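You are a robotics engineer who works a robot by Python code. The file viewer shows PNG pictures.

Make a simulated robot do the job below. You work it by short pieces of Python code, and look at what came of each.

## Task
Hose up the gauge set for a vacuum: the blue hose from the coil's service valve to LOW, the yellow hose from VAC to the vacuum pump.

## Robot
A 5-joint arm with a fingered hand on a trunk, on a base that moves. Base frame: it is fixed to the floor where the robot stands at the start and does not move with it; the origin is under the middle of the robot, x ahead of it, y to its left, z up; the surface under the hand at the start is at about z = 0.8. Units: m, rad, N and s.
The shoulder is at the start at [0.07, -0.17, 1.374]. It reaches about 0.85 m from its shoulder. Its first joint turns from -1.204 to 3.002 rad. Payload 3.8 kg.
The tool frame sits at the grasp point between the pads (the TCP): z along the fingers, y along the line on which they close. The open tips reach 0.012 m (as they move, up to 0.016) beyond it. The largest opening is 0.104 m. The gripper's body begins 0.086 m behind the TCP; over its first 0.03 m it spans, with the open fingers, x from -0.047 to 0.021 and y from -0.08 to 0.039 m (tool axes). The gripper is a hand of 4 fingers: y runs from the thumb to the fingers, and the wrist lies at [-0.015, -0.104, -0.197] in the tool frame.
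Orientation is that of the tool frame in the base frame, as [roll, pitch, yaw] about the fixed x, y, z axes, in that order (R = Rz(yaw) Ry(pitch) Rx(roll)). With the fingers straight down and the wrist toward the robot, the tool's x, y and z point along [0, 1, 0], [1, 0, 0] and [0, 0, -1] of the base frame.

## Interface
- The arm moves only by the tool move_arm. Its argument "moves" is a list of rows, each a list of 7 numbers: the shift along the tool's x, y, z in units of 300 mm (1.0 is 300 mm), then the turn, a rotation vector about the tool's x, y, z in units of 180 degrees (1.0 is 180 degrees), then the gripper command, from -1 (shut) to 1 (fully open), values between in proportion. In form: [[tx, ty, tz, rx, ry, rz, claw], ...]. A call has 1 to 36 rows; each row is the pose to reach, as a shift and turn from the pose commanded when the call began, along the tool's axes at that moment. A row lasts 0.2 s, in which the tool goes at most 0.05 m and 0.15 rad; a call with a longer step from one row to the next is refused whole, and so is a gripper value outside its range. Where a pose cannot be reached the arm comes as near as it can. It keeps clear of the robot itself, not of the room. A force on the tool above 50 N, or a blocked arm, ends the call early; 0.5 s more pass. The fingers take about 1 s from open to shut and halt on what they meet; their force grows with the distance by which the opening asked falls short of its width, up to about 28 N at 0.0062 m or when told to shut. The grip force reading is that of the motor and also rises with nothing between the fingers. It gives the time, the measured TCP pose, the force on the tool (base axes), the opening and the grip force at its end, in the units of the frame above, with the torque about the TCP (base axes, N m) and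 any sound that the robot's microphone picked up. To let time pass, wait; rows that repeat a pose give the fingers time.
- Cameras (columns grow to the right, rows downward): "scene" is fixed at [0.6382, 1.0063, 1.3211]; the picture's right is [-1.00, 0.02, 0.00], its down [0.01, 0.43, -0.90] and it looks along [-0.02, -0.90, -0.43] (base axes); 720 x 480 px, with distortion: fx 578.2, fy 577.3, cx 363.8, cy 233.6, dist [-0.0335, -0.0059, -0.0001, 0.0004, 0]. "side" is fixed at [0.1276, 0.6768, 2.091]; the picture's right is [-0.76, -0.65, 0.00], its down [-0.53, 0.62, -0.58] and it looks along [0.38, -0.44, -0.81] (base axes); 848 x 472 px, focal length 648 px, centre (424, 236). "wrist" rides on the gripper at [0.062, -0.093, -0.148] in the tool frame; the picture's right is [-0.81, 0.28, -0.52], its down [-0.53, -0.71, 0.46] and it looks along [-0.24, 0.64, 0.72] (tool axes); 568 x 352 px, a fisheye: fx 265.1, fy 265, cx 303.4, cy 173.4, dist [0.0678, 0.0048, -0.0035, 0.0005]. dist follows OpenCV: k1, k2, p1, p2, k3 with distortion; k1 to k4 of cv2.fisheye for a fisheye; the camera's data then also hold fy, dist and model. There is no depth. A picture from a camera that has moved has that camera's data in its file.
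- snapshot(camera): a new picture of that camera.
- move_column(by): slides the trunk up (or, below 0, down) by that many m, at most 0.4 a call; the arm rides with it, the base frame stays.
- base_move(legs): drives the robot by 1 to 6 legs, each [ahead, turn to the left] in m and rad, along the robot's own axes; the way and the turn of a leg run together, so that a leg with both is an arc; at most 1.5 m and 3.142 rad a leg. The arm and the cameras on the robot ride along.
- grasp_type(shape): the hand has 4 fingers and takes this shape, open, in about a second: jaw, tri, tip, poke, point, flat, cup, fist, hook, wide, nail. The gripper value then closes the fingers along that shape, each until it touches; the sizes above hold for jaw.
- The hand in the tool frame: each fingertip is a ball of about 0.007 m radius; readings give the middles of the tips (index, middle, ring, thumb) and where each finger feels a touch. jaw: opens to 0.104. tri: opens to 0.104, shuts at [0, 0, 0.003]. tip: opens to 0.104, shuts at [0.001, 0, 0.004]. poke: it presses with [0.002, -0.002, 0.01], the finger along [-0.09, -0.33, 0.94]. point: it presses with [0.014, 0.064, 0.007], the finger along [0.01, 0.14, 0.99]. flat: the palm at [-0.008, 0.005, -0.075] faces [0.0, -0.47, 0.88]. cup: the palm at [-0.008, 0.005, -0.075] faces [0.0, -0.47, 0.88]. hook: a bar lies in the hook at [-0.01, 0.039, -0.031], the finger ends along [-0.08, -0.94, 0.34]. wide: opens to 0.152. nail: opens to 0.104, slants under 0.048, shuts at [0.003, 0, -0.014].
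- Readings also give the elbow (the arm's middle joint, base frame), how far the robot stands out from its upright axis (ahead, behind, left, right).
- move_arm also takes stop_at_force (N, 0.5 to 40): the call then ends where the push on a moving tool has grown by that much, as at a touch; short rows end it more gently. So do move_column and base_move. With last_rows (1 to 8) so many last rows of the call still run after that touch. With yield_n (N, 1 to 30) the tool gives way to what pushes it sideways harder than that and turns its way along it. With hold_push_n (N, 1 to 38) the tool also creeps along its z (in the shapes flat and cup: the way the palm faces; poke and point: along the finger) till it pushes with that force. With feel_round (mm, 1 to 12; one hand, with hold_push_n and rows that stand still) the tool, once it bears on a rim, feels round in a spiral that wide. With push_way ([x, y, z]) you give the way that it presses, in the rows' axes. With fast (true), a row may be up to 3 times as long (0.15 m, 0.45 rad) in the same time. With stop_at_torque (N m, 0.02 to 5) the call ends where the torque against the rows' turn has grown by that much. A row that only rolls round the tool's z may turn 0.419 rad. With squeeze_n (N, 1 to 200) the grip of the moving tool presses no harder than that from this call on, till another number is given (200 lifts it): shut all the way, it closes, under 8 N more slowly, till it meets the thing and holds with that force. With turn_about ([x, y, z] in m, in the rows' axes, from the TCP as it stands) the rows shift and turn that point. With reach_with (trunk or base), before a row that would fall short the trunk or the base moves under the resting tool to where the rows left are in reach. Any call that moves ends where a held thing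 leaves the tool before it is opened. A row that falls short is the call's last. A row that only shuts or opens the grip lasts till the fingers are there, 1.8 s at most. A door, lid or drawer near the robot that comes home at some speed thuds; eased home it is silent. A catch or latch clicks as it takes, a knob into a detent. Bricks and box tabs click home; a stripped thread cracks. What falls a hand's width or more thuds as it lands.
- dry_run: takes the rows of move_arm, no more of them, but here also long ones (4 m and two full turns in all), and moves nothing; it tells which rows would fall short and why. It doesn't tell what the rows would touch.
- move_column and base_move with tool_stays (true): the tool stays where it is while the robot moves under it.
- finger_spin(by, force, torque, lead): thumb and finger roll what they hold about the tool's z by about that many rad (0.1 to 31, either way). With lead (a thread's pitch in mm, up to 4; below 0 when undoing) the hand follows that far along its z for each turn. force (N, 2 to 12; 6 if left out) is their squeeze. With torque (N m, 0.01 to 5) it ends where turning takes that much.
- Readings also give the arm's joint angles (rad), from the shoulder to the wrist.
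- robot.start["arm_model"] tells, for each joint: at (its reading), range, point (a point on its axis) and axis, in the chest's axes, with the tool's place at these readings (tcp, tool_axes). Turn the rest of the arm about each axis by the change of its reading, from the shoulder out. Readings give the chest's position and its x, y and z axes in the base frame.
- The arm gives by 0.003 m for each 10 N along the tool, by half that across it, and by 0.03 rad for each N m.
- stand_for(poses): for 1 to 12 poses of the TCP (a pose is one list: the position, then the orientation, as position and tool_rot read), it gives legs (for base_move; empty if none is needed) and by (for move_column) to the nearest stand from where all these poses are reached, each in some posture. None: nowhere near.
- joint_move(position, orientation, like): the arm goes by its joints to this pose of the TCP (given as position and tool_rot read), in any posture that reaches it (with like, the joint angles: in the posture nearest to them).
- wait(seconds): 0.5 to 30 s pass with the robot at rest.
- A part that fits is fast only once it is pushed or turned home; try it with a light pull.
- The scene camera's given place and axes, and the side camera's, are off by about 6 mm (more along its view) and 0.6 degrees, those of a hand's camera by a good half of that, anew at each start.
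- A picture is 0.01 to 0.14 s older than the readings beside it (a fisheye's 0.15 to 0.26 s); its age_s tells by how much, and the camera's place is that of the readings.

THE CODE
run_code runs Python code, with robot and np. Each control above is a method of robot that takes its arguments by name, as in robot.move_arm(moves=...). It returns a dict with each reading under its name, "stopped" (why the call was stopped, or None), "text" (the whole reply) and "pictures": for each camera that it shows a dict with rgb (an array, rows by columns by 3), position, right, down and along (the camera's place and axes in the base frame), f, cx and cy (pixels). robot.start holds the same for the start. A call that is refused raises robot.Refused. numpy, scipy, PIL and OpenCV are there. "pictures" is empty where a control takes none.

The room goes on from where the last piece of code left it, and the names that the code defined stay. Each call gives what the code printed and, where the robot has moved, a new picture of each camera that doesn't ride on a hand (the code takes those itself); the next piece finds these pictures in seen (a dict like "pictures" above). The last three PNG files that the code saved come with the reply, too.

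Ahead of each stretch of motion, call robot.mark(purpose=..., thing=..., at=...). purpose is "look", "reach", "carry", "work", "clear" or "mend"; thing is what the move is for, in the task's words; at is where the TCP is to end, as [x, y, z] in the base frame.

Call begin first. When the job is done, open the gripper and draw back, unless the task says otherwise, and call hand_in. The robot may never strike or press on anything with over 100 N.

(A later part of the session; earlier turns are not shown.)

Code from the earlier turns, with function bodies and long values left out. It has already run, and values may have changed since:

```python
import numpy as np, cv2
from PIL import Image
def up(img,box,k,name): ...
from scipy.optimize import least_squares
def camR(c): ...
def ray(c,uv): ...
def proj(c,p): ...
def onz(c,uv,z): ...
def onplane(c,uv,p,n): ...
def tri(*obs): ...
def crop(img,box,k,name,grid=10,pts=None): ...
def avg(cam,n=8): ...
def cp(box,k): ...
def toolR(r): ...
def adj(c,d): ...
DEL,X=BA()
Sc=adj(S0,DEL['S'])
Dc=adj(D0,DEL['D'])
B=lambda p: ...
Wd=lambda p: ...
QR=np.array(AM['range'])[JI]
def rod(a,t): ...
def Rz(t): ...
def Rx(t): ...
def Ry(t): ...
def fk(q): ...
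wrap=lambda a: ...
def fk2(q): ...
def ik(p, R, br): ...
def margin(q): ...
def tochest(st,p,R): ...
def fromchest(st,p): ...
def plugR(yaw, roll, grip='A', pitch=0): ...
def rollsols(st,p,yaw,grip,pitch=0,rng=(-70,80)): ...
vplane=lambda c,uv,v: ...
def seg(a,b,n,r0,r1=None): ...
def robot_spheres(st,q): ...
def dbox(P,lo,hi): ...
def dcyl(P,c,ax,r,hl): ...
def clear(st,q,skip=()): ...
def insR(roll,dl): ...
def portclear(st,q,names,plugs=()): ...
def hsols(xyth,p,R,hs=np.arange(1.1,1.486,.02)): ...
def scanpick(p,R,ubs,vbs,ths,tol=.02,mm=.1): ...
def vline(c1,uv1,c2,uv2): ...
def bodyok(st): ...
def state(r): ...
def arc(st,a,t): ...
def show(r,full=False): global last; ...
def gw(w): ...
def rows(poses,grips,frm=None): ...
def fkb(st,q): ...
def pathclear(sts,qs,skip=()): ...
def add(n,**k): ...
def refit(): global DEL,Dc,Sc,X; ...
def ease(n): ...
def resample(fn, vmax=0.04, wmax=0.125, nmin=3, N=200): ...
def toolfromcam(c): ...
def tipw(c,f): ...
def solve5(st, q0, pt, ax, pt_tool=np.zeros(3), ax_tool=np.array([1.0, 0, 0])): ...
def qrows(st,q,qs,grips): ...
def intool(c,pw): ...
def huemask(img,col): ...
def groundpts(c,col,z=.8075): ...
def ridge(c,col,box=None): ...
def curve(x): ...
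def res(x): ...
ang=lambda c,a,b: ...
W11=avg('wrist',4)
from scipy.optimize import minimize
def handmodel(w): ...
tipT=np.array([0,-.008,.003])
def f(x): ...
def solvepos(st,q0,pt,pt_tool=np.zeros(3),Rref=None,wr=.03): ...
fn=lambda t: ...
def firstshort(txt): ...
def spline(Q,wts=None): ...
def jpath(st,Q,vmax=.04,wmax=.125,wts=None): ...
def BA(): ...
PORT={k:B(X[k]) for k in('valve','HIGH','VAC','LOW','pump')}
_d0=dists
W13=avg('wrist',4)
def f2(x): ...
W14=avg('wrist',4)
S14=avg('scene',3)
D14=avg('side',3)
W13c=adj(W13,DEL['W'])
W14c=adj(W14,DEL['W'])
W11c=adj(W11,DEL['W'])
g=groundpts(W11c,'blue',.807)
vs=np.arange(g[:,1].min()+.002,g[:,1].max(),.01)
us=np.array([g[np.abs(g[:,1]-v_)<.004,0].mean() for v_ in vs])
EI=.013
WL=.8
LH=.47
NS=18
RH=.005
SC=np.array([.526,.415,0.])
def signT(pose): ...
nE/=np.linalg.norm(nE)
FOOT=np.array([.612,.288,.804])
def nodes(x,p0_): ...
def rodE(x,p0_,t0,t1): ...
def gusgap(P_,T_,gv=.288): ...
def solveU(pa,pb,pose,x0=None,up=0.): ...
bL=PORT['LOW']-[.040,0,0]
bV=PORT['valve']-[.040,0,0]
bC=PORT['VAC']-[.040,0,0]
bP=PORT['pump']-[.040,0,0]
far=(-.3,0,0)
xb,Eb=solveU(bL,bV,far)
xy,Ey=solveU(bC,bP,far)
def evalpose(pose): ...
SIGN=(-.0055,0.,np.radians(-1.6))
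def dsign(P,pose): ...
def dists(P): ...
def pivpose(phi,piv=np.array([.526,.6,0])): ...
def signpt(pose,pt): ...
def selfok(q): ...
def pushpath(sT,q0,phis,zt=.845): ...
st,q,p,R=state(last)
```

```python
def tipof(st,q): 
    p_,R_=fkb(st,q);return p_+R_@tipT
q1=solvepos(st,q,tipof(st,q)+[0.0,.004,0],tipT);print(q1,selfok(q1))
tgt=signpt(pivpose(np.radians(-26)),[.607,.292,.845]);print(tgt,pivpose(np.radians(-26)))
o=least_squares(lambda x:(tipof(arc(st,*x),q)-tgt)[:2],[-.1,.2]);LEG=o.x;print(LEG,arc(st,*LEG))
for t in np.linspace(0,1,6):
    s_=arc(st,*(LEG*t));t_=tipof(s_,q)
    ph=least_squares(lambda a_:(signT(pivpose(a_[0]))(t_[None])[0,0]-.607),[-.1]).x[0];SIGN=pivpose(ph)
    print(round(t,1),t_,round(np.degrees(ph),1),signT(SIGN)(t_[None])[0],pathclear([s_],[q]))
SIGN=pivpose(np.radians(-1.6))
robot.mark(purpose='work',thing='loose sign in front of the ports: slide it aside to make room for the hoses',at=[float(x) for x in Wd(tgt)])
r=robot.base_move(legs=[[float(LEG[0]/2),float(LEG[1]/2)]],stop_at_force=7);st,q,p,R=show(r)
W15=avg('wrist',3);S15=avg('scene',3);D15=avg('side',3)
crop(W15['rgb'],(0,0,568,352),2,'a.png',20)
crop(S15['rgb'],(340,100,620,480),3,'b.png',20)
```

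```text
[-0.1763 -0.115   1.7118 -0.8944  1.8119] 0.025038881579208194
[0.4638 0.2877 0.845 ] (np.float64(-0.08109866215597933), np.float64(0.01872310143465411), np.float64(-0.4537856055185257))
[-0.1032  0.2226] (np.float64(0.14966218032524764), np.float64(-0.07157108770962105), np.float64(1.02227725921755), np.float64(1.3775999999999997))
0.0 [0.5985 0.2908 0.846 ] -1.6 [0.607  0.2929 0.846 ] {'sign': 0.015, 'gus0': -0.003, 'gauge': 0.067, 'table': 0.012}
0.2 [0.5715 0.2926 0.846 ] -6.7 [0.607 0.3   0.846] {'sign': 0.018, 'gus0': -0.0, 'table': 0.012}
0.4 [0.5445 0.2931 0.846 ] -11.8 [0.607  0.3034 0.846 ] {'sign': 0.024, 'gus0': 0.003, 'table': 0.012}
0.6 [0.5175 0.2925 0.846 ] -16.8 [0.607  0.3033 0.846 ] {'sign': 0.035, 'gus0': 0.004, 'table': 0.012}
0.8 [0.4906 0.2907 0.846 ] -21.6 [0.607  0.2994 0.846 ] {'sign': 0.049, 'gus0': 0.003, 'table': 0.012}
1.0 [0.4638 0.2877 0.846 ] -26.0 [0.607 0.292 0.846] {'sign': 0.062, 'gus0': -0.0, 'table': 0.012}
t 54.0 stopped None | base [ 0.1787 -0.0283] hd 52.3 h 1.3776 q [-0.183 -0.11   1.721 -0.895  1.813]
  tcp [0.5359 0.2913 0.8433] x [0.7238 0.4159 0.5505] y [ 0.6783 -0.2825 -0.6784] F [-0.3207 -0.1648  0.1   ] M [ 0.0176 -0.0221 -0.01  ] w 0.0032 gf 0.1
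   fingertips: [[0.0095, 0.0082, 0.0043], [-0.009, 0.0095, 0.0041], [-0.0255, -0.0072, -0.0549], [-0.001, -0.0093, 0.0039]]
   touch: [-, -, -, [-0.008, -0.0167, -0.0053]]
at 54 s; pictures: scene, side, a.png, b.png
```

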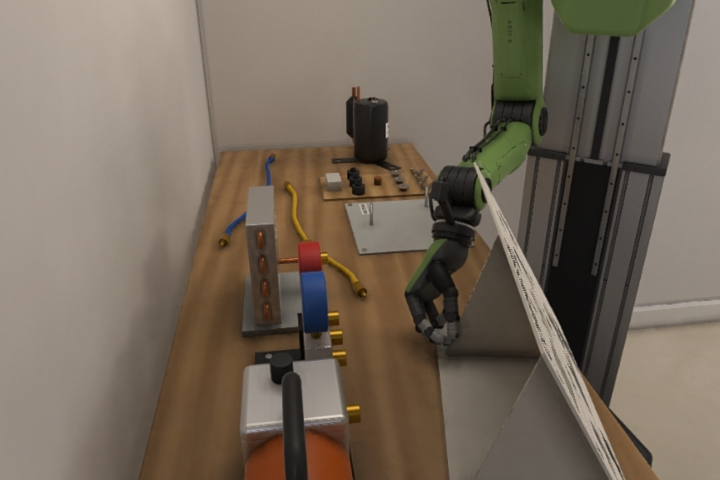

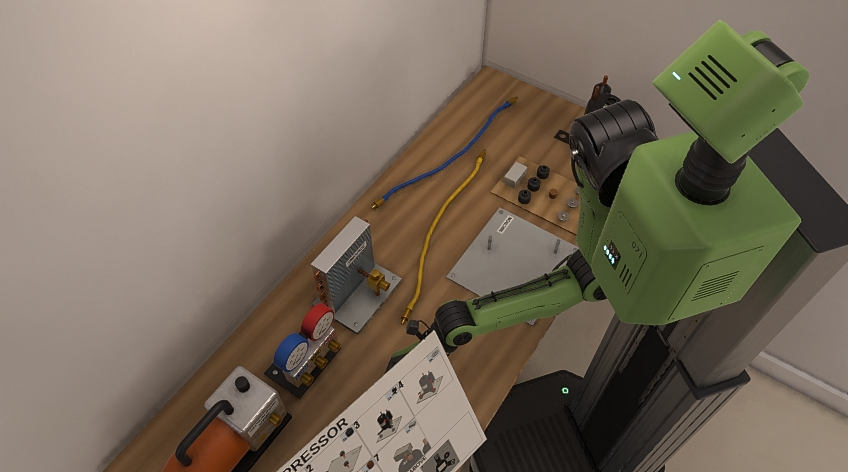

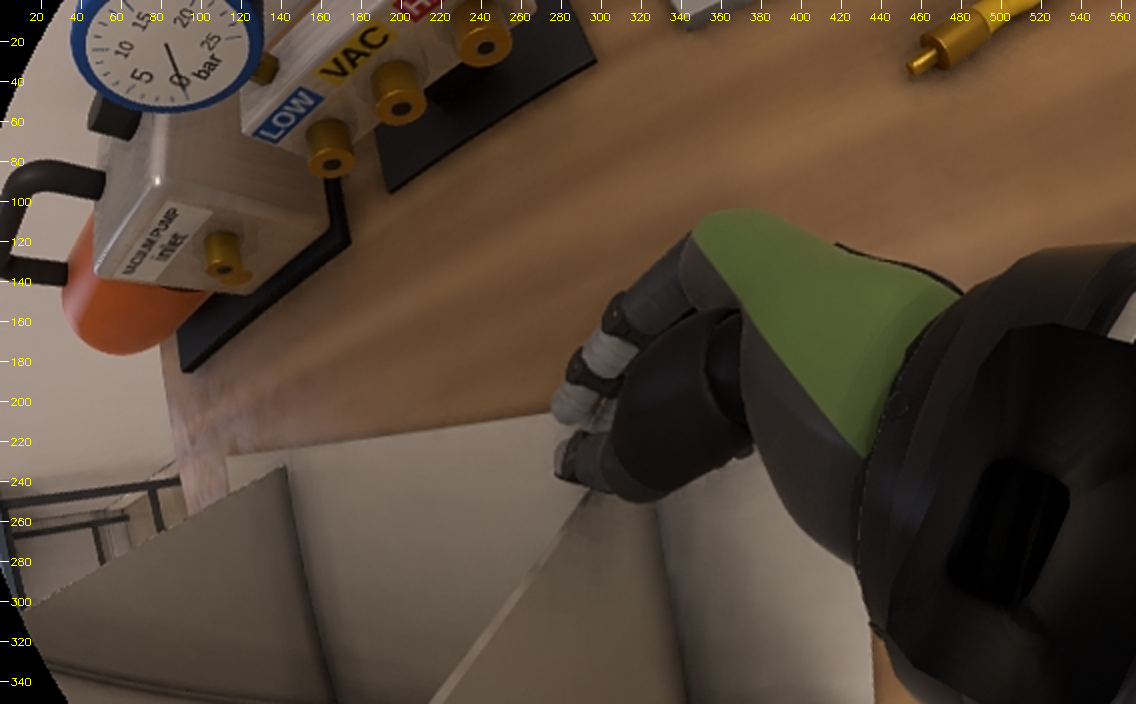

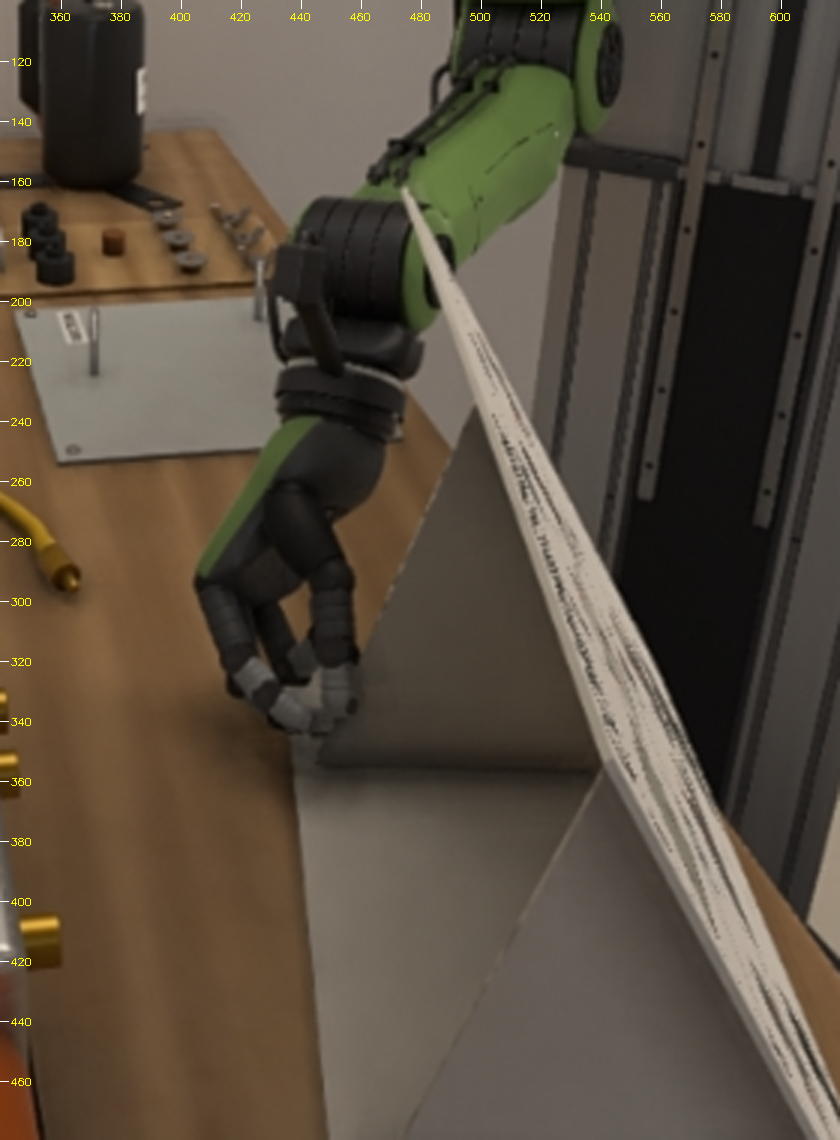

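```python
SP={'top1':[.5803,.2067,1.062],'top2':[.5803,.6245,1.062],'foot1':[.612,.2887,.8038],'foot2':[.613,.542,.8038],'base1':[.6214,.2058,.8038],'base2':[.623,.6235,.8038],'bot1':[.434,.2067,.803]}
print('bot1 orig',vplane(Dc,(455.5,404.5),.2067),B(onz(Dc,(455.5,404.5),.804)),'top2',B(onz(Sc,(531,364),1.062)))
SP['bot1']=list(B(onz(Dc,(455.5,404.5),.804)));SP['top2']=list(B(onz(Sc,(531,364),1.062)))
def fitsign(obs,x0):
    f_=lambda x:np.concatenate([proj(c,Wd(signpt(x,SP[n])))-uv for n,c,uv in obs])
    o=least_squares(f_,x0,x_scale=[.01,.01,.05]);x=o.x
    print('sign du %.4f dv %.4f rot %.1f'%(x[0],x[1],np.degrees(x[2])),'res',o.fun.round(1),'centre-line shifts',[round(float(np.linalg.norm(signpt(x,[u_,.415,0])-[u_,.415,0])),4) for u_ in(.43,.505,.526,.58)])
    return tuple(x)
S15c=adj(S15,DEL['S']);D15c=adj(D15,DEL['D']);W15c=adj(W15,DEL['W'])
SIGN=fitsign([('top1',S15c,(474.5,162)),('foot1',S15c,(445.3,354.3)),('top1',D15c,(432.5,332.5)),('bot1',D15c,(486,438)),('foot2',W15c,(143,232.3)),('base2',W15c,(113,228))],(-.04,0,-.2))
print('edge',signpt(SIGN,[.6,.288,.845]))
```

```text
bot1 orig [0.4314 0.2067 0.7967] [0.4301 0.2093 0.804 ] top2 [0.5857 0.6241 1.062 ]
sign du -0.0516 dv 0.0062 rot -10.6 res [ 0.1  0.6 -0.1 -0.8  0.8 -2.  -0.6  1.2 -1.2 -0.  -0.3  0.5] centre-line shifts [0.0553, 0.0522, 0.0519, 0.0526]
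edge [0.5238 0.2827 0.845 ]
at 54 s; pictures: none, as the robot has not moved
```

```python
t_=tipof(st,q);tgt=t_+[-.065,-.001,0]
LEG=least_squares(lambda x:(tipof(arc(st,*x),q)-tgt)[:2],[-.05,.1]).x;print(LEG)
r=robot.base_move(legs=[[float(LEG[0]),float(LEG[1])]],stop_at_force=7);st,q,p,R=show(r)
W16=avg('wrist',3);S16=avg('scene',3);D16=avg('side',3)
crop(W16['rgb'],(0,0,568,352),2,'a.png',20)
crop(S16['rgb'],(420,100,700,480),3,'b.png',20)
crop(D16['rgb'],(300,300,560,472),4,'c.png',20)
```

```text
[-0.0467  0.1126]
t 56.0 stopped None | base [ 0.1524 -0.0676] hd 58.9 h 1.3762 q [-0.185 -0.112  1.721 -0.897  1.813]
  tcp [0.4717 0.29   0.8423] x [0.6713 0.4972 0.5497] y [ 0.7061 -0.2033 -0.6783] F [ 0.1107  0.088  -0.5   ] M [-0.0122 -0.0187 -0.02  ] w 0.0041 gf 0.0
   fingertips: [[0.0095, 0.0082, 0.0043], [-0.009, 0.0095, 0.0041], [-0.0255, -0.0072, -0.0549], [-0.001, -0.0093, 0.0039]]
   touch: [-, -, -, [-0.0052, -0.0198, -0.0106]]
at 56 s; pictures: scene, side, a.png, b.png, c.png
```

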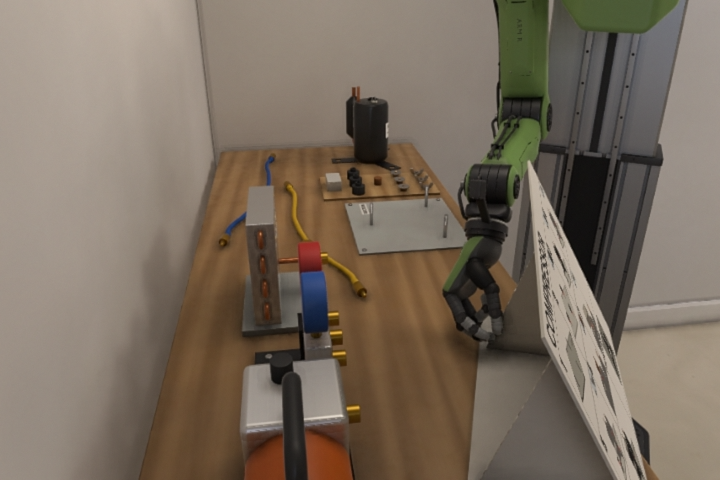

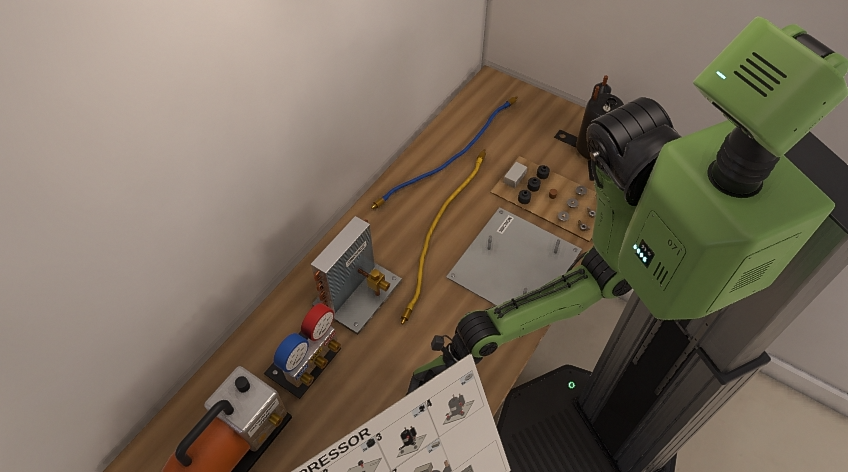

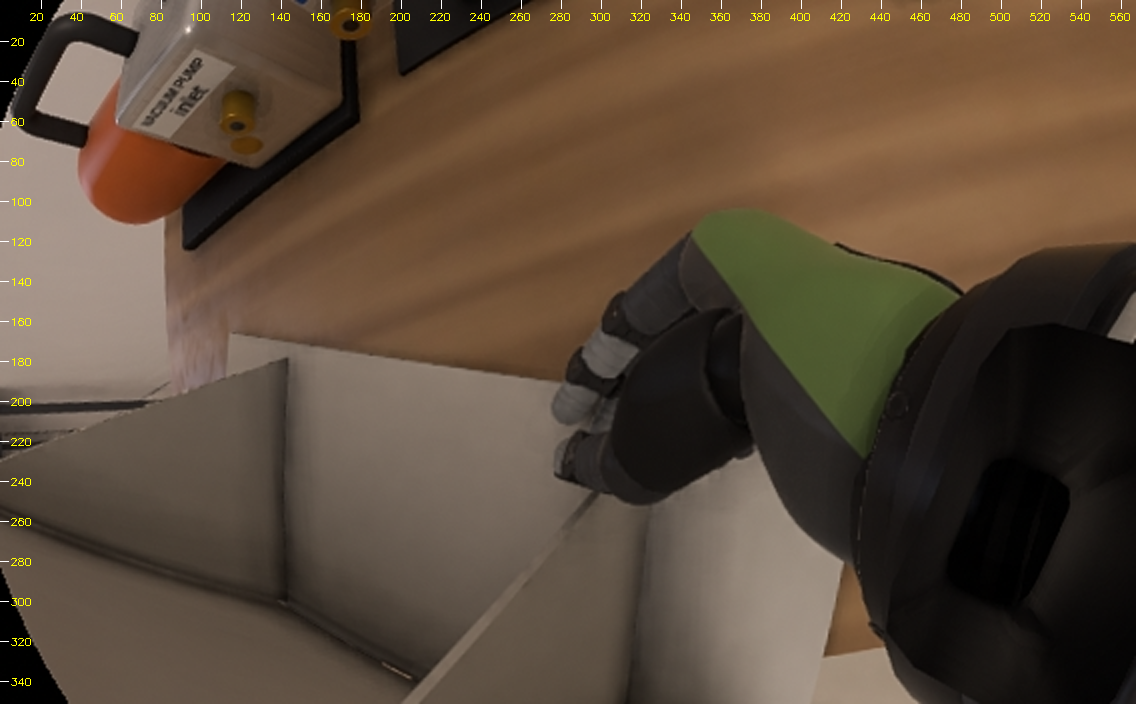

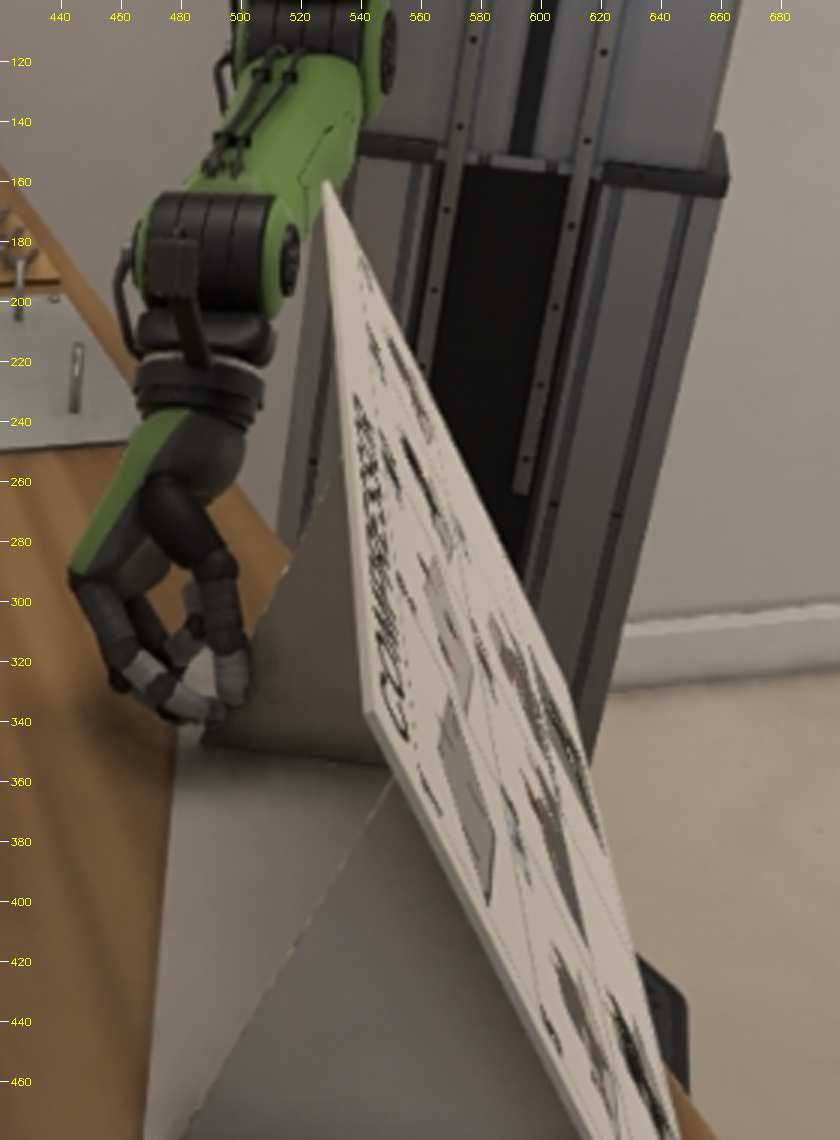

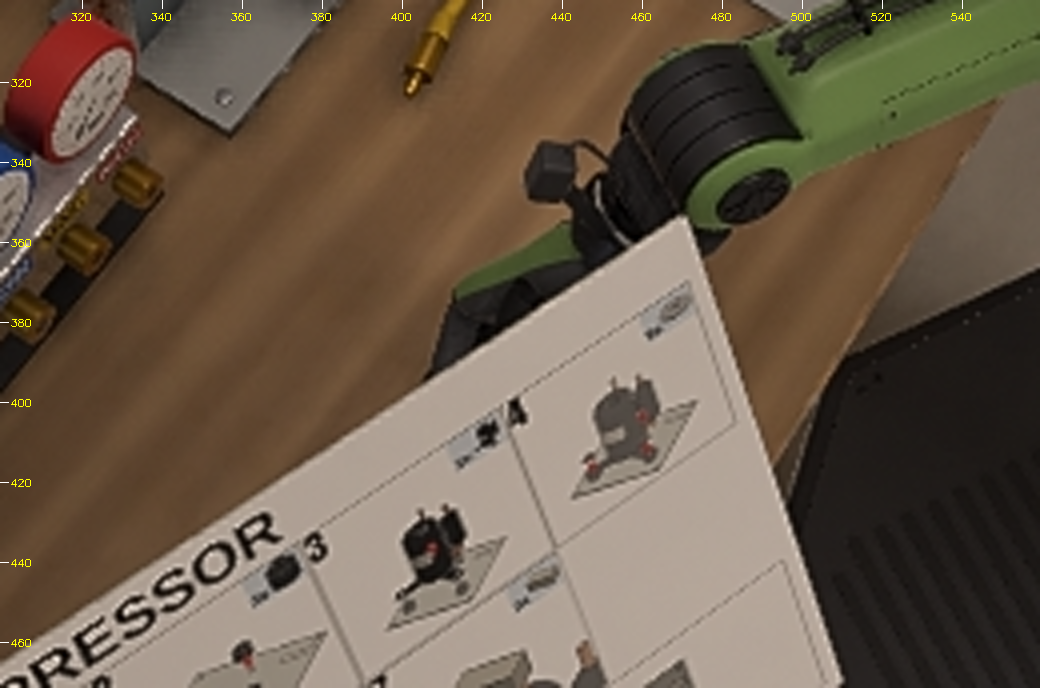

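```python
S16c=adj(S16,DEL['S']);D16c=adj(D16,DEL['D']);W16c=adj(W16,DEL['W'])
SIGN=fitsign([('top1',S16c,(528.3,159.8)),('top2',S16c,(542,336.5)),('foot1',S16c,(487,347.3)),('top1',D16c,(470.3,353.5)),('foot2',W16c,(143.3,178.5)),('base2',W16c,(114.5,166))],SIGN)
print('edge1',signpt(SIGN,[.6,.288,.845]),'edge2',signpt(SIGN,[.6,.542,.845]),'com',signpt(SIGN,[.514,.415,.89]),'front corner',signpt(SIGN,SP['bot1']))
H=handmodel(.014)
nb,nt=B(X['bbN11']),B(X['btipN11']);dN=(nt-nb)/np.linalg.norm(nt-nb);aN=np.arctan2(dN[1],dN[0]);pN=nb+dN*.0115;pN[2]=.8125;print(pN,np.degrees(aN))
for ub,vb in((.21,.01),(.24,.03),(.24,.06)):
  for th in(35,45,55,65):
    o=sorted(hsols((ub,vb,np.radians(th)),pN,plugR(aN,0,'A',np.radians(6)),np.arange(1.1,1.485,.003)),key=lambda x:x[0])
    s_=f'{ub} {vb} {th} N: '+(f'{o[0][0]:.3f} h {o[0][1]:.3f} {o[0][3].round(2)} '+str(pathclear([(ub,vb,np.radians(th),o[0][1])],[o[0][3]],('table',))) if o else 'none')
    print(s_)
    for h in(1.40,1.46):
      st_=(ub,vb,np.radians(th),h)
      for br,r_,q_ in rollsols(st_,PORT['LOW']-[.0125,0,0],0,'A',np.radians(6)):
        if br==0: print('      LOW h',h,round(np.degrees(r_)),q_.round(2),round(selfok(q_),2),'port',round(portclear(st_,q_,['VAC']),4),pathclear([st_],[q_],('table',)))
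```

```text
sign du -0.0916 dv 0.0058 rot -20.6 res [ 0.5  0.2  1.6  0.3  0.  -1.8  0.5 -0.4 -0.6 -2.  -0.4 -1.7] centre-line shifts [0.0942, 0.0912, 0.0918, 0.096]
edge1 [0.459  0.2759 0.845 ] edge2 [0.5483 0.5137 0.845 ] com [0.4231 0.425  0.89  ] front corner [0.2722 0.2619 0.804 ]
[ 0.8712 -0.1281  0.8125] 77.55540635476089
0.21 0.01 35 N: 0.053 h 1.484 [ 0.36  0.46  0.39 -0.23  0.83] {'coil': 0.064, 'wall': 0.029}
      LOW h 1.4 58 [ 0.32 -0.25  1.21 -1.25  2.3 ] -0.11 port -0.003 {'sign': 0.067, 'gauge': 0.014, 'pump': 0.053, 'coil': 0.077}
      LOW h 1.46 56 [ 0.39 -0.22  0.9  -1.03  2.32] -0.08 port -0.003 {'gauge': 0.014, 'pump': 0.052}
0.21 0.01 45 N: 0.072 h 1.484 [ 0.13  0.58  0.54 -0.25  1.1 ] {'coil': 0.064, 'wall': 0.025}
      LOW h 1.4 51 [ 0.3  -0.11  1.32 -1.39  2.45] 0.03 port -0.003 {'sign': 0.072, 'gauge': 0.014, 'pump': 0.052}
      LOW h 1.46 50 [ 0.34 -0.1   1.05 -1.18  2.45] 0.04 port -0.003 {'gauge': 0.014, 'pump': 0.051}
0.21 0.01 55 N: 0.045 h 1.295 [-1.13  1.54  1.57 -0.55  2.61] {'coil': 0.061, 'wall': 0.028}
      LOW h 1.4 41 [ 0.3   0.03  1.37 -1.57  2.59] 0.17 port -0.003 {'sign': 0.077, 'gauge': 0.014, 'pump': 0.05}
      LOW h 1.46 41 [ 0.32  0.03  1.13 -1.34  2.59] 0.17 port -0.003 {'gauge': 0.014, 'pump': 0.05}
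0.21 0.01 65 N: 0.002 h 1.340 [-1.06  1.23  1.4  -0.47  2.46] {'coil': 0.062, 'wall': 0.033}
      LOW h 1.4 27 [ 0.34  0.17  1.32 -1.77  2.7 ] 0.31 port 0.002 {'gauge': 0.014, 'pump': 0.049}
      LOW h 1.46 29 [ 0.35  0.15  1.1  -1.53  2.7 ] 0.29 port 0.0014 {'gauge': 0.014, 'pump': 0.049}
0.24 0.03 35 N: 0.057 h 1.484 [ 0.14  0.49  0.7  -0.34  0.93] {'coil': 0.064, 'wall': 0.028}
      LOW h 1.4 59 [ 0.19 -0.27  1.38 -1.28  2.27] -0.13 port -0.003 {'sign': 0.064, 'gauge': 0.014, 'pump': 0.053, 'coil': 0.073}
      LOW h 1.46 57 [ 0.24 -0.24  1.11 -1.08  2.29] -0.1 port -0.003 {'sign': 0.078, 'gauge': 0.014, 'pump': 0.052, 'coil': 0.079}
0.24 0.03 45 N: 0.046 h 1.271 [-1.14  1.74  1.73 -0.64  2.66] {'coil': 0.061, 'wall': 0.028}
      LOW h 1.4 53 [ 0.18 -0.13  1.48 -1.41  2.44] 0.01 port -0.003 {'sign': 0.073, 'gauge': 0.014, 'pump': 0.052}
      LOW h 1.46 52 [ 0.21 -0.12  1.23 -1.21  2.44] 0.02 port -0.003 {'gauge': 0.014, 'pump': 0.052}
0.24 0.03 55 N: 0.004 h 1.313 [-1.11  1.41  1.6  -0.59  2.5 ] {'coil': 0.063, 'wall': 0.034}
      LOW h 1.4 43 [ 0.18  0.01  1.53 -1.58  2.6 ] 0.15 port -0.003 {'gauge': 0.014, 'pump': 0.05}
      LOW h 1.46 43 [ 0.19  0.01  1.31 -1.37  2.6 ] 0.15 port -0.003 {'gauge': 0.014, 'pump': 0.05}
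0.24 0.03 65 N: 0.014 h 1.484 [-0.41  0.71  0.69 -0.15  1.72] {'coil': 0.062, 'wall': 0.036}
      LOW h 1.4 29 [ 0.22  0.14  1.49 -1.81  2.72] 0.28 port 0.0014 {'gauge': 0.014, 'pump': 0.049}
      LOW h 1.46 30 [ 0.22  0.13  1.29 -1.57  2.73] 0.27 port 0.0008 {'gauge': 0.014, 'pump': 0.049}
0.24 0.06 35 N: 0.062 h 1.241 [-1.14  1.97  1.75 -0.58  2.73] {'coil': 0.061, 'wall': 0.027}
      LOW h 1.4 57 [ 0.15 -0.23  1.47 -1.35  2.26] -0.09 port -0.003 {'sign': 0.052, 'gauge': 0.014, 'pump': 0.052, 'coil': 0.08}
      LOW h 1.46 55 [ 0.19 -0.21  1.22 -1.15  2.27] -0.07 port -0.003 {'sign': 0.066, 'gauge': 0.014, 'pump': 0.052}
0.24 0.06 45 N: 0.030 h 1.280 [-1.1   1.62  1.67 -0.58  2.53] {'coil': 0.062, 'wall': 0.03}
      LOW h 1.4 50 [ 0.13 -0.1   1.56 -1.48  2.43] 0.04 port -0.003 {'sign': 0.064, 'gauge': 0.014, 'pump': 0.051}
      LOW h 1.46 49 [ 0.16 -0.09  1.32 -1.27  2.43] 0.05 port -0.003 {'sign': 0.072, 'gauge': 0.014, 'pump': 0.051}
0.24 0.06 55 N: 0.002 h 1.334 [-0.99  1.25  1.49 -0.5   2.3 ] {'coil': 0.062, 'wall': 0.033}
      LOW h 1.4 40 [ 0.14  0.04  1.6  -1.65  2.59] 0.18 port -0.003 {'sign': 0.077, 'gauge': 0.014, 'pump': 0.05}
      LOW h 1.46 40 [ 0.14  0.04  1.38 -1.43  2.59] 0.18 port -0.003 {'gauge': 0.014, 'pump': 0.05}
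0.24 0.06 65 N: 0.007 h 1.484 [-0.39  0.71  0.55 -0.03  1.71] {'coil': 0.062, 'wall': 0.034}
      LOW h 1.4 25 [ 0.17  0.17  1.55 -1.87  2.72] 0.31 port 0.0026 {'gauge': 0.014, 'pump': 0.049}
      LOW h 1.46 27 [ 0.17  0.16  1.35 -1.64  2.73] 0.3 port 0.0019 {'gauge': 0.014, 'pump': 0.049}
at 56 s; pictures: none, as the robot has not moved
```

```python
for ub in(.22,.24,.26):
 for vb in(-.02,.02,.06):
  for th in(55,60,65,70):
    if bodyok((ub,vb,np.radians(th),1.3))<.02: continue
    o=[x for x in hsols((ub,vb,np.radians(th)),pN,plugR(aN,0,'A',np.radians(5)),np.arange(1.25,1.48,.004)) if x[0]<.004 and x[3][0]>-1.06 and x[3][2]>.6]
    if not o: continue
    o=max(o,key=lambda x:x[1]);st_=(ub,vb,np.radians(th),o[1])
    L=[(round(np.degrees(r_)),q_.round(2),round(portclear(st_,q_,['VAC']),4),pathclear([st_],[q_],('table','pump'))) for br,r_,q_ in rollsols(st_,PORT['LOW']-[.0125,0,0],0,'A',np.radians(5)) if br==0]
    print(ub,vb,th,round(o[1],3),o[3].round(2),L)
```

```text
0.22 0.02 65 1.35 [-1.03  1.18  1.39 -0.48  2.39] [(25, array([ 0.34,  0.17,  1.5 , -1.99,  2.68]), 0.0026, {'gauge': 0.014})]
0.22 0.02 70 1.466 [-0.5   0.76  0.71 -0.17  1.86] [(20, array([ 0.35,  0.2 ,  1.04, -1.64,  2.74]), 0.0047, {'gauge': 0.014})]
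0.22 0.06 60 1.342 [-1.02  1.22  1.37 -0.43  2.34] [(28, array([ 0.26,  0.15,  1.65, -2.  ,  2.62]), 0.0014, {'sign': 0.078, 'gauge': 0.014})]
0.22 0.06 65 1.394 [-0.83  0.97  1.12 -0.31  2.12] [(22, array([ 0.25,  0.2 ,  1.46, -1.92,  2.68]), 0.004, {'sign': 0.076, 'gauge': 0.014})]
0.22 0.06 70 1.458 [-0.54  0.77  0.62 -0.06  1.88] [(15, array([ 0.27,  0.23,  1.17, -1.76,  2.73]), 0.0068, {'gauge': 0.014})]
0.24 -0.02 60 1.478 [-0.32  0.68  0.89 -0.39  1.58] [(41, array([ 0.33,  0.03,  1.06, -1.3 ,  2.66]), -0.0036, {'gauge': 0.014})]
0.24 -0.02 65 1.462 [-0.48  0.75  0.99 -0.41  1.77] [(34, array([ 0.34,  0.09,  1.11, -1.47,  2.72]), -0.0015, {'gauge': 0.014})]
0.24 0.02 65 1.438 [-0.64  0.83  1.06 -0.38  1.91] [(29, array([ 0.25,  0.13,  1.32, -1.66,  2.72]), 0.001, {'gauge': 0.014})]
0.24 0.06 60 1.378 [-0.86  1.04  1.3  -0.43  2.12] [(32, array([ 0.18,  0.11,  1.63, -1.86,  2.64]), -0.0003, {'gauge': 0.014})]
0.26 -0.02 55 1.458 [-0.36  0.68  1.12 -0.53  1.53] [(48, array([ 0.25, -0.06,  1.22, -1.26,  2.6 ]), -0.0036, {'gauge': 0.014})]
0.26 0.02 55 1.474 [-0.36  0.69  0.97 -0.38  1.53] [(45, array([ 0.18, -0.02,  1.27, -1.29,  2.59]), -0.0036, {'gauge': 0.014})]
0.26 0.06 55 1.354 [-0.92  1.14  1.49 -0.54  2.15] [(41, array([ 0.12,  0.02,  1.79, -1.8 ,  2.58]), -0.0036, {'gauge': 0.014})]
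at 56 s; pictures: none, as the robot has not moved
```

```python
st,q,p,R=state(last)
LEG=(.141,np.radians(5.));sN=arc(st,*LEG);print(sN)
RN=plugR(aN,np.radians(1),'A',np.radians(5))
o=sorted(hsols(sN[:3],pN,RN,np.arange(1.25,1.48,.001)),key=lambda x:x[0])[0];hN,qN=o[1],o[3];print(o)
sN2=(*sN[:3],st[3]);qPre=solvepos(sN2,qN,pN+[0,0,.055],Rref=RN);print(qPre,fkb(sN2,qPre))
qa=solvepos(st,q,p+[.05,-.06,.02]);qb=solvepos(st,(qa+qPre)/2,np.array([.66,-.02,.93]))
H=handmodel(.03)
qs=jpath(st,[q,qa,qb,qPre]);print(len(qs),pathclear([st]*len(qs[1:]),qs[1:]),min(selfok(x) for x in qs));print(np.array([fkb(st,x)[0] for x in qs])[::2])
print(pathclear([arc(st,LEG[0]*t,LEG[1]*t) for t in np.linspace(0,1,6)],[qPre]*6))
G=np.interp(np.arange(len(qs)),[3,len(qs)-3],[gw(.003),gw(.032)])
t_=robot.dry_run(moves=qrows(st,q,qs,G))['text'];print(t_[:200])
```

```text
(np.float64(0.2199178520493812), np.float64(0.05615812638152344), np.float64(1.1151419746134157), np.float64(1.3761999999999999))
(np.float64(0.0001692693268433309), np.float64(1.3599999999999879), 0, array([-0.9972,  1.1266,  1.2779, -0.3684,  2.3141]))
[-1.1219  1.2525  1.5321 -0.8408  2.4712] (array([ 0.8712, -0.1281,  0.8675]), array([[ 0.3181,  0.9361,  0.1501],
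       [ 0.9465, -0.3044, -0.1073],
       [-0.0548,  0.1762, -0.9828]]))
20 {'sign': 0.069, 'gus0': 0.024, 'coil': 0.06, 'table': 0.022} 0.05441287151815233
[[ 0.4795  0.2794  0.8435]
 [ 0.5239  0.227   0.8634]
 [ 0.5637  0.1658  0.8849]
 [ 0.5981  0.1007  0.9048]
 [ 0.6311  0.0342  0.9223]
 [ 0.667  -0.0324  0.9297]
 [ 0.7032 -0.0974  0.9142]
 [ 0.734  -0.1629  0.8903]
 [ 0.7602 -0.2322  0.8725]
 [ 0.7816 -0.2971  0.8672]]
{'coil': 0.026, 'wall': 0.036, 'table': 0.052}
every row is in reach
fingertips at the last pose, as now bent (base frame): [[0.827, -0.21, 0.866], [0.822, -0.227, 0.867], [0.793, -0.232, 0.923], [0.806, -0.213, 0.864]]
at 56 s; pictures: scene, side
```

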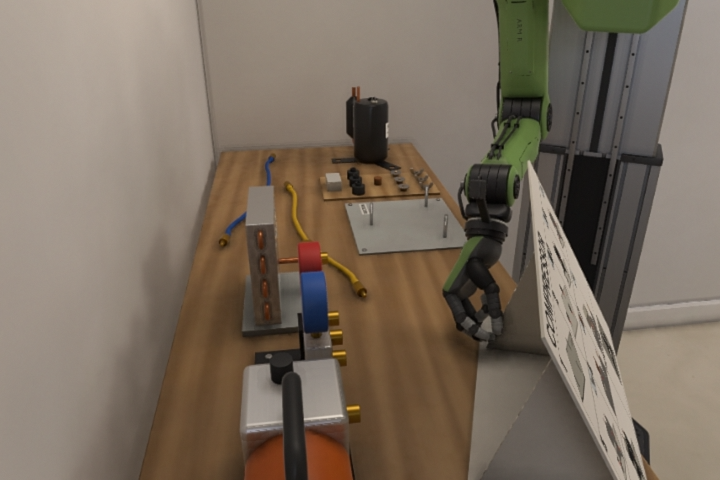

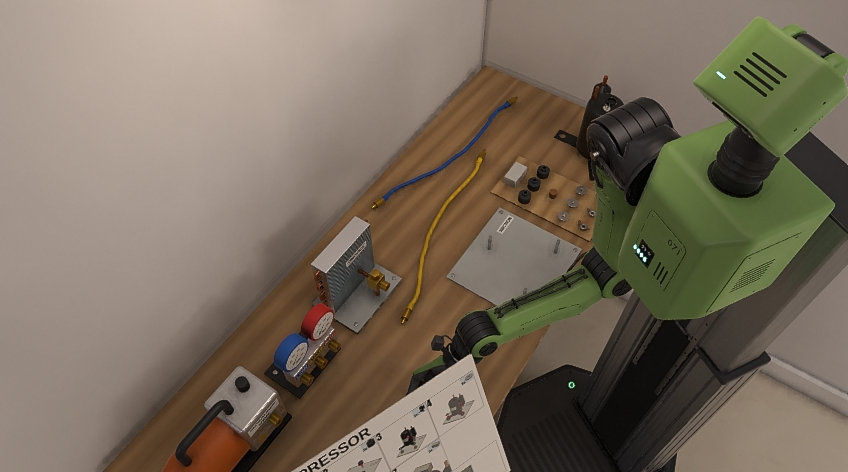

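```python
H=handmodel(.004);print(pathclear([(*st[:3],st[3]+d_) for d_ in(0,.02,.04)],[q]*3,('gus0',)))
robot.mark(purpose='reach',thing='blue hose, near end',at=[float(x) for x in Wd(pN)])
r=robot.move_column(by=float(hN+.055-st[3]));st,q,p,R=show(r)
H=handmodel(.03)
qa=solvepos(st,q,p+[.06,-.07,.015]);qb=solvepos(st,(qa+qN)/2,np.array([.66,-.04,.92]))
qs=jpath(st,[q,qa,qb,qN]);pc=pathclear([st]*len(qs[1:]),qs[1:]);print(len(qs),pc,min(selfok(x) for x in qs),min(margin(x) for x in qs))
G=np.interp(np.arange(len(qs)),[3,len(qs)-3],[gw(.003),gw(.032)])
t_=robot.dry_run(moves=qrows(st,q,qs,G))['text'];assert firstshort(t_) is None and min(pc.values())>.02,t_
r=robot.move_arm(moves=qrows(st,q,qs,G));st,q,p,R=show(r);print(qN)
assert np.abs(q-qN).max()<.05
LEG=least_squares(lambda x:(fkb(arc(st,*x),q)[0]-pN)[:2],[.14,.09]).x;print(LEG,arc(st,*LEG))
r=robot.base_move(legs=[[float(LEG[0]),float(LEG[1])]]);st,q,p,R=show(r)
W17=avg('wrist',6);W17c=adj(W17,DEL['W'])
crop(W17['rgb'],(190,150,330,290),7,'b.png',10,proj(W17c,Wd([nb,nt,nb-dN*.0157])))
```

```text
{'sign': 0.03, 'table': 0.01}
t 57.0 stopped None | base [ 0.152  -0.0662] hd 58.9 h 1.4157 q [-0.183 -0.11   1.723 -0.899  1.815]
  tcp [0.4713 0.2909 0.8803] x [0.6703 0.4976 0.5505] y [ 0.7073 -0.2039 -0.6769] F [-0.3434 -0.3635  0.2   ] M [0.021  0.0077 0.01  ] w 0.0034 gf 0.0
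   fingertips: [[0.0095, 0.0082, 0.0043], [-0.009, 0.0095, 0.0041], [-0.0255, -0.0072, -0.0549], [0.0001, -0.0085, 0.0029]]
20 {'sign': 0.058, 'gus0': 0.034, 'coil': 0.064, 'table': 0.053} 0.05706054255059145 0.15474503762773706
t 61.5 stopped None | base [ 0.1521 -0.0662] hd 58.9 h 1.4156 q [-1.     1.126  1.272 -0.361  2.316]
  tcp [ 0.7851 -0.3095  0.867 ] x [0.3032 0.9491 0.0849] y [ 0.9529 -0.3028 -0.0185] F [-0.1446 -0.3861 -0.5   ] M [ 0.0199 -0.0023  0.01  ] w 0.0324 gf 0.1
   fingertips: [[0.0094, 0.0229, 0.0045], [-0.0096, 0.0231, 0.0033], [-0.0255, -0.0072, -0.0549], [-0.0008, -0.0239, 0.0026]]
   joints allow a turn about the tool's z of: [0.0, 0.0]
[-0.9972  1.1266  1.2779 -0.3684  2.3141]
[0.142  0.0878] (np.float64(0.2200244607767678), np.float64(0.058427824893020425), np.float64(1.1157146711377472), np.float64(1.4155999999999997))
t 63.3 stopped None | base [0.222  0.0619] hd 64.2 h 1.4162 q [-1.002  1.127  1.276 -0.365  2.318]
  tcp [ 0.8749 -0.1219  0.8683] x [0.2128 0.9735 0.0839] y [ 0.9771 -0.2119 -0.0195] F [-0.4087 -0.0541  0.1   ] M [0.0133 0.0287 0.01  ] w 0.0324 gf 0.0
   fingertips: [[0.0094, 0.0229, 0.0045], [-0.0096, 0.0231, 0.0033], [-0.0255, -0.0072, -0.0549], [-0.0008, -0.0239, 0.0026]]
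at 63 s; pictures: scene, side, b.png
```

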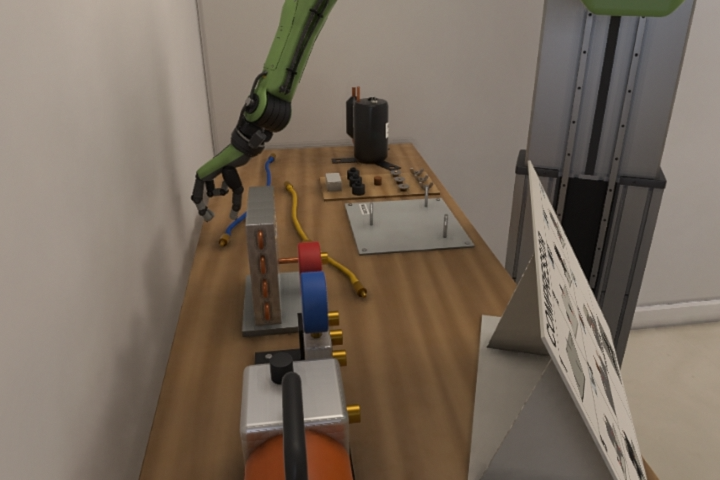

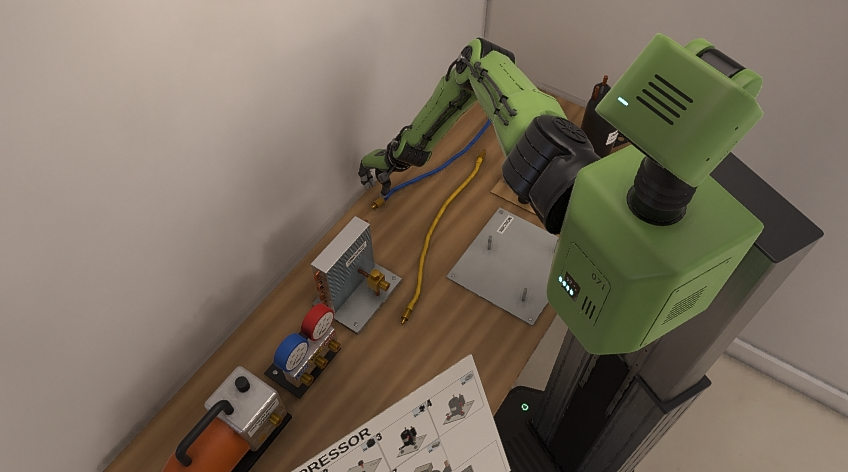

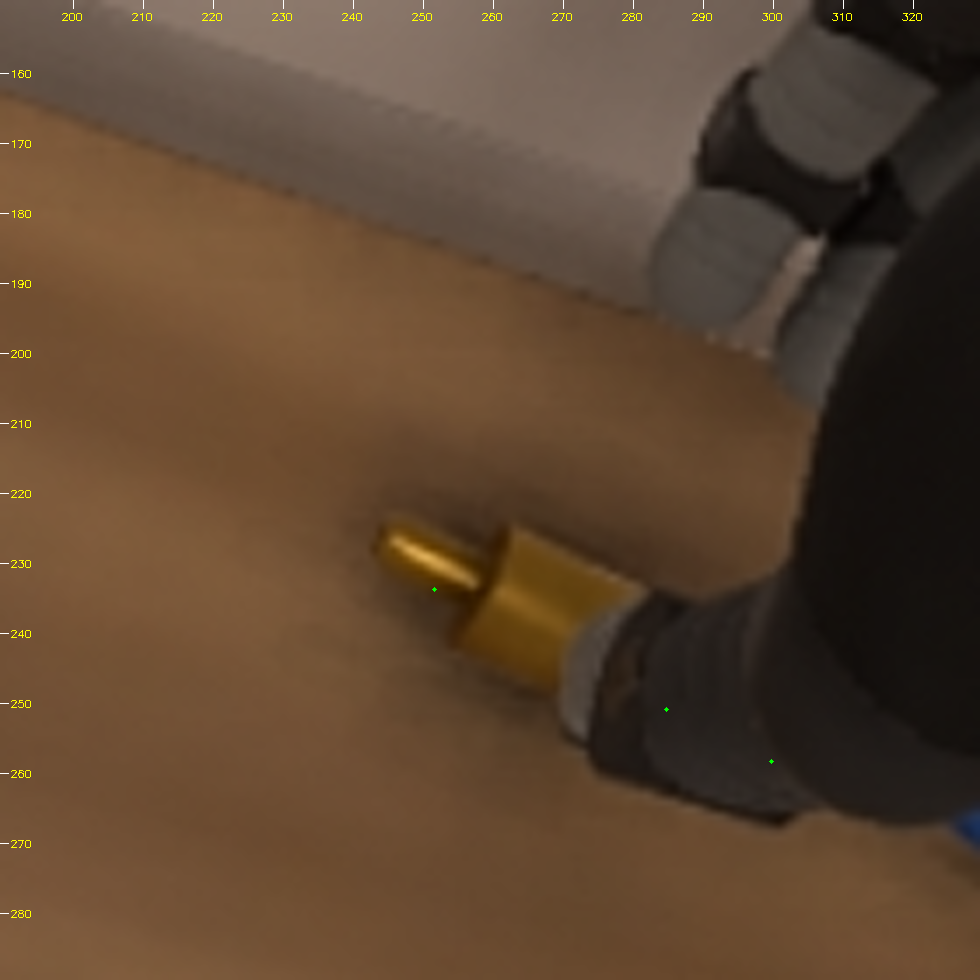

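```python
S17=avg('scene',3);D17=avg('side',3)
print(B(toolfromcam(W17)[0]),p)
tp_=[tipw(W17,f_) for f_ in last['fingertips']]
c1=crop(S17['rgb'],(185,190,265,255),12,None,10,proj(Sc,tp_+list(Wd([nb,nt]))));c2=crop(D17['rgb'],(345,160,425,220),12,None,10,proj(Dc,tp_+list(Wd([nb,nt]))))
Image.fromarray(np.vstack([c1,c2])).save('b.png')
for uv in[(244.5,226),(258.7,233.3),(272,239.8)]: print(B(onz(W17c,uv,.8108)))
print(nt,nb)
crop(W17['rgb'],(0,0,568,352),2,'a.png',20,proj(W17c,[X[k] for k in('cpB','cpF','cscrew')]))
```

```text
[ 0.8751 -0.1222  0.8665] [ 0.8749 -0.1219  0.8683]
[ 0.8812 -0.0991  0.8108]
[ 0.8784 -0.1129  0.8108]
[ 0.8759 -0.1261  0.8108]
[ 0.876  -0.1065  0.8114] [ 0.8687 -0.1394  0.8114]
at 63 s; pictures: b.png, a.png
```

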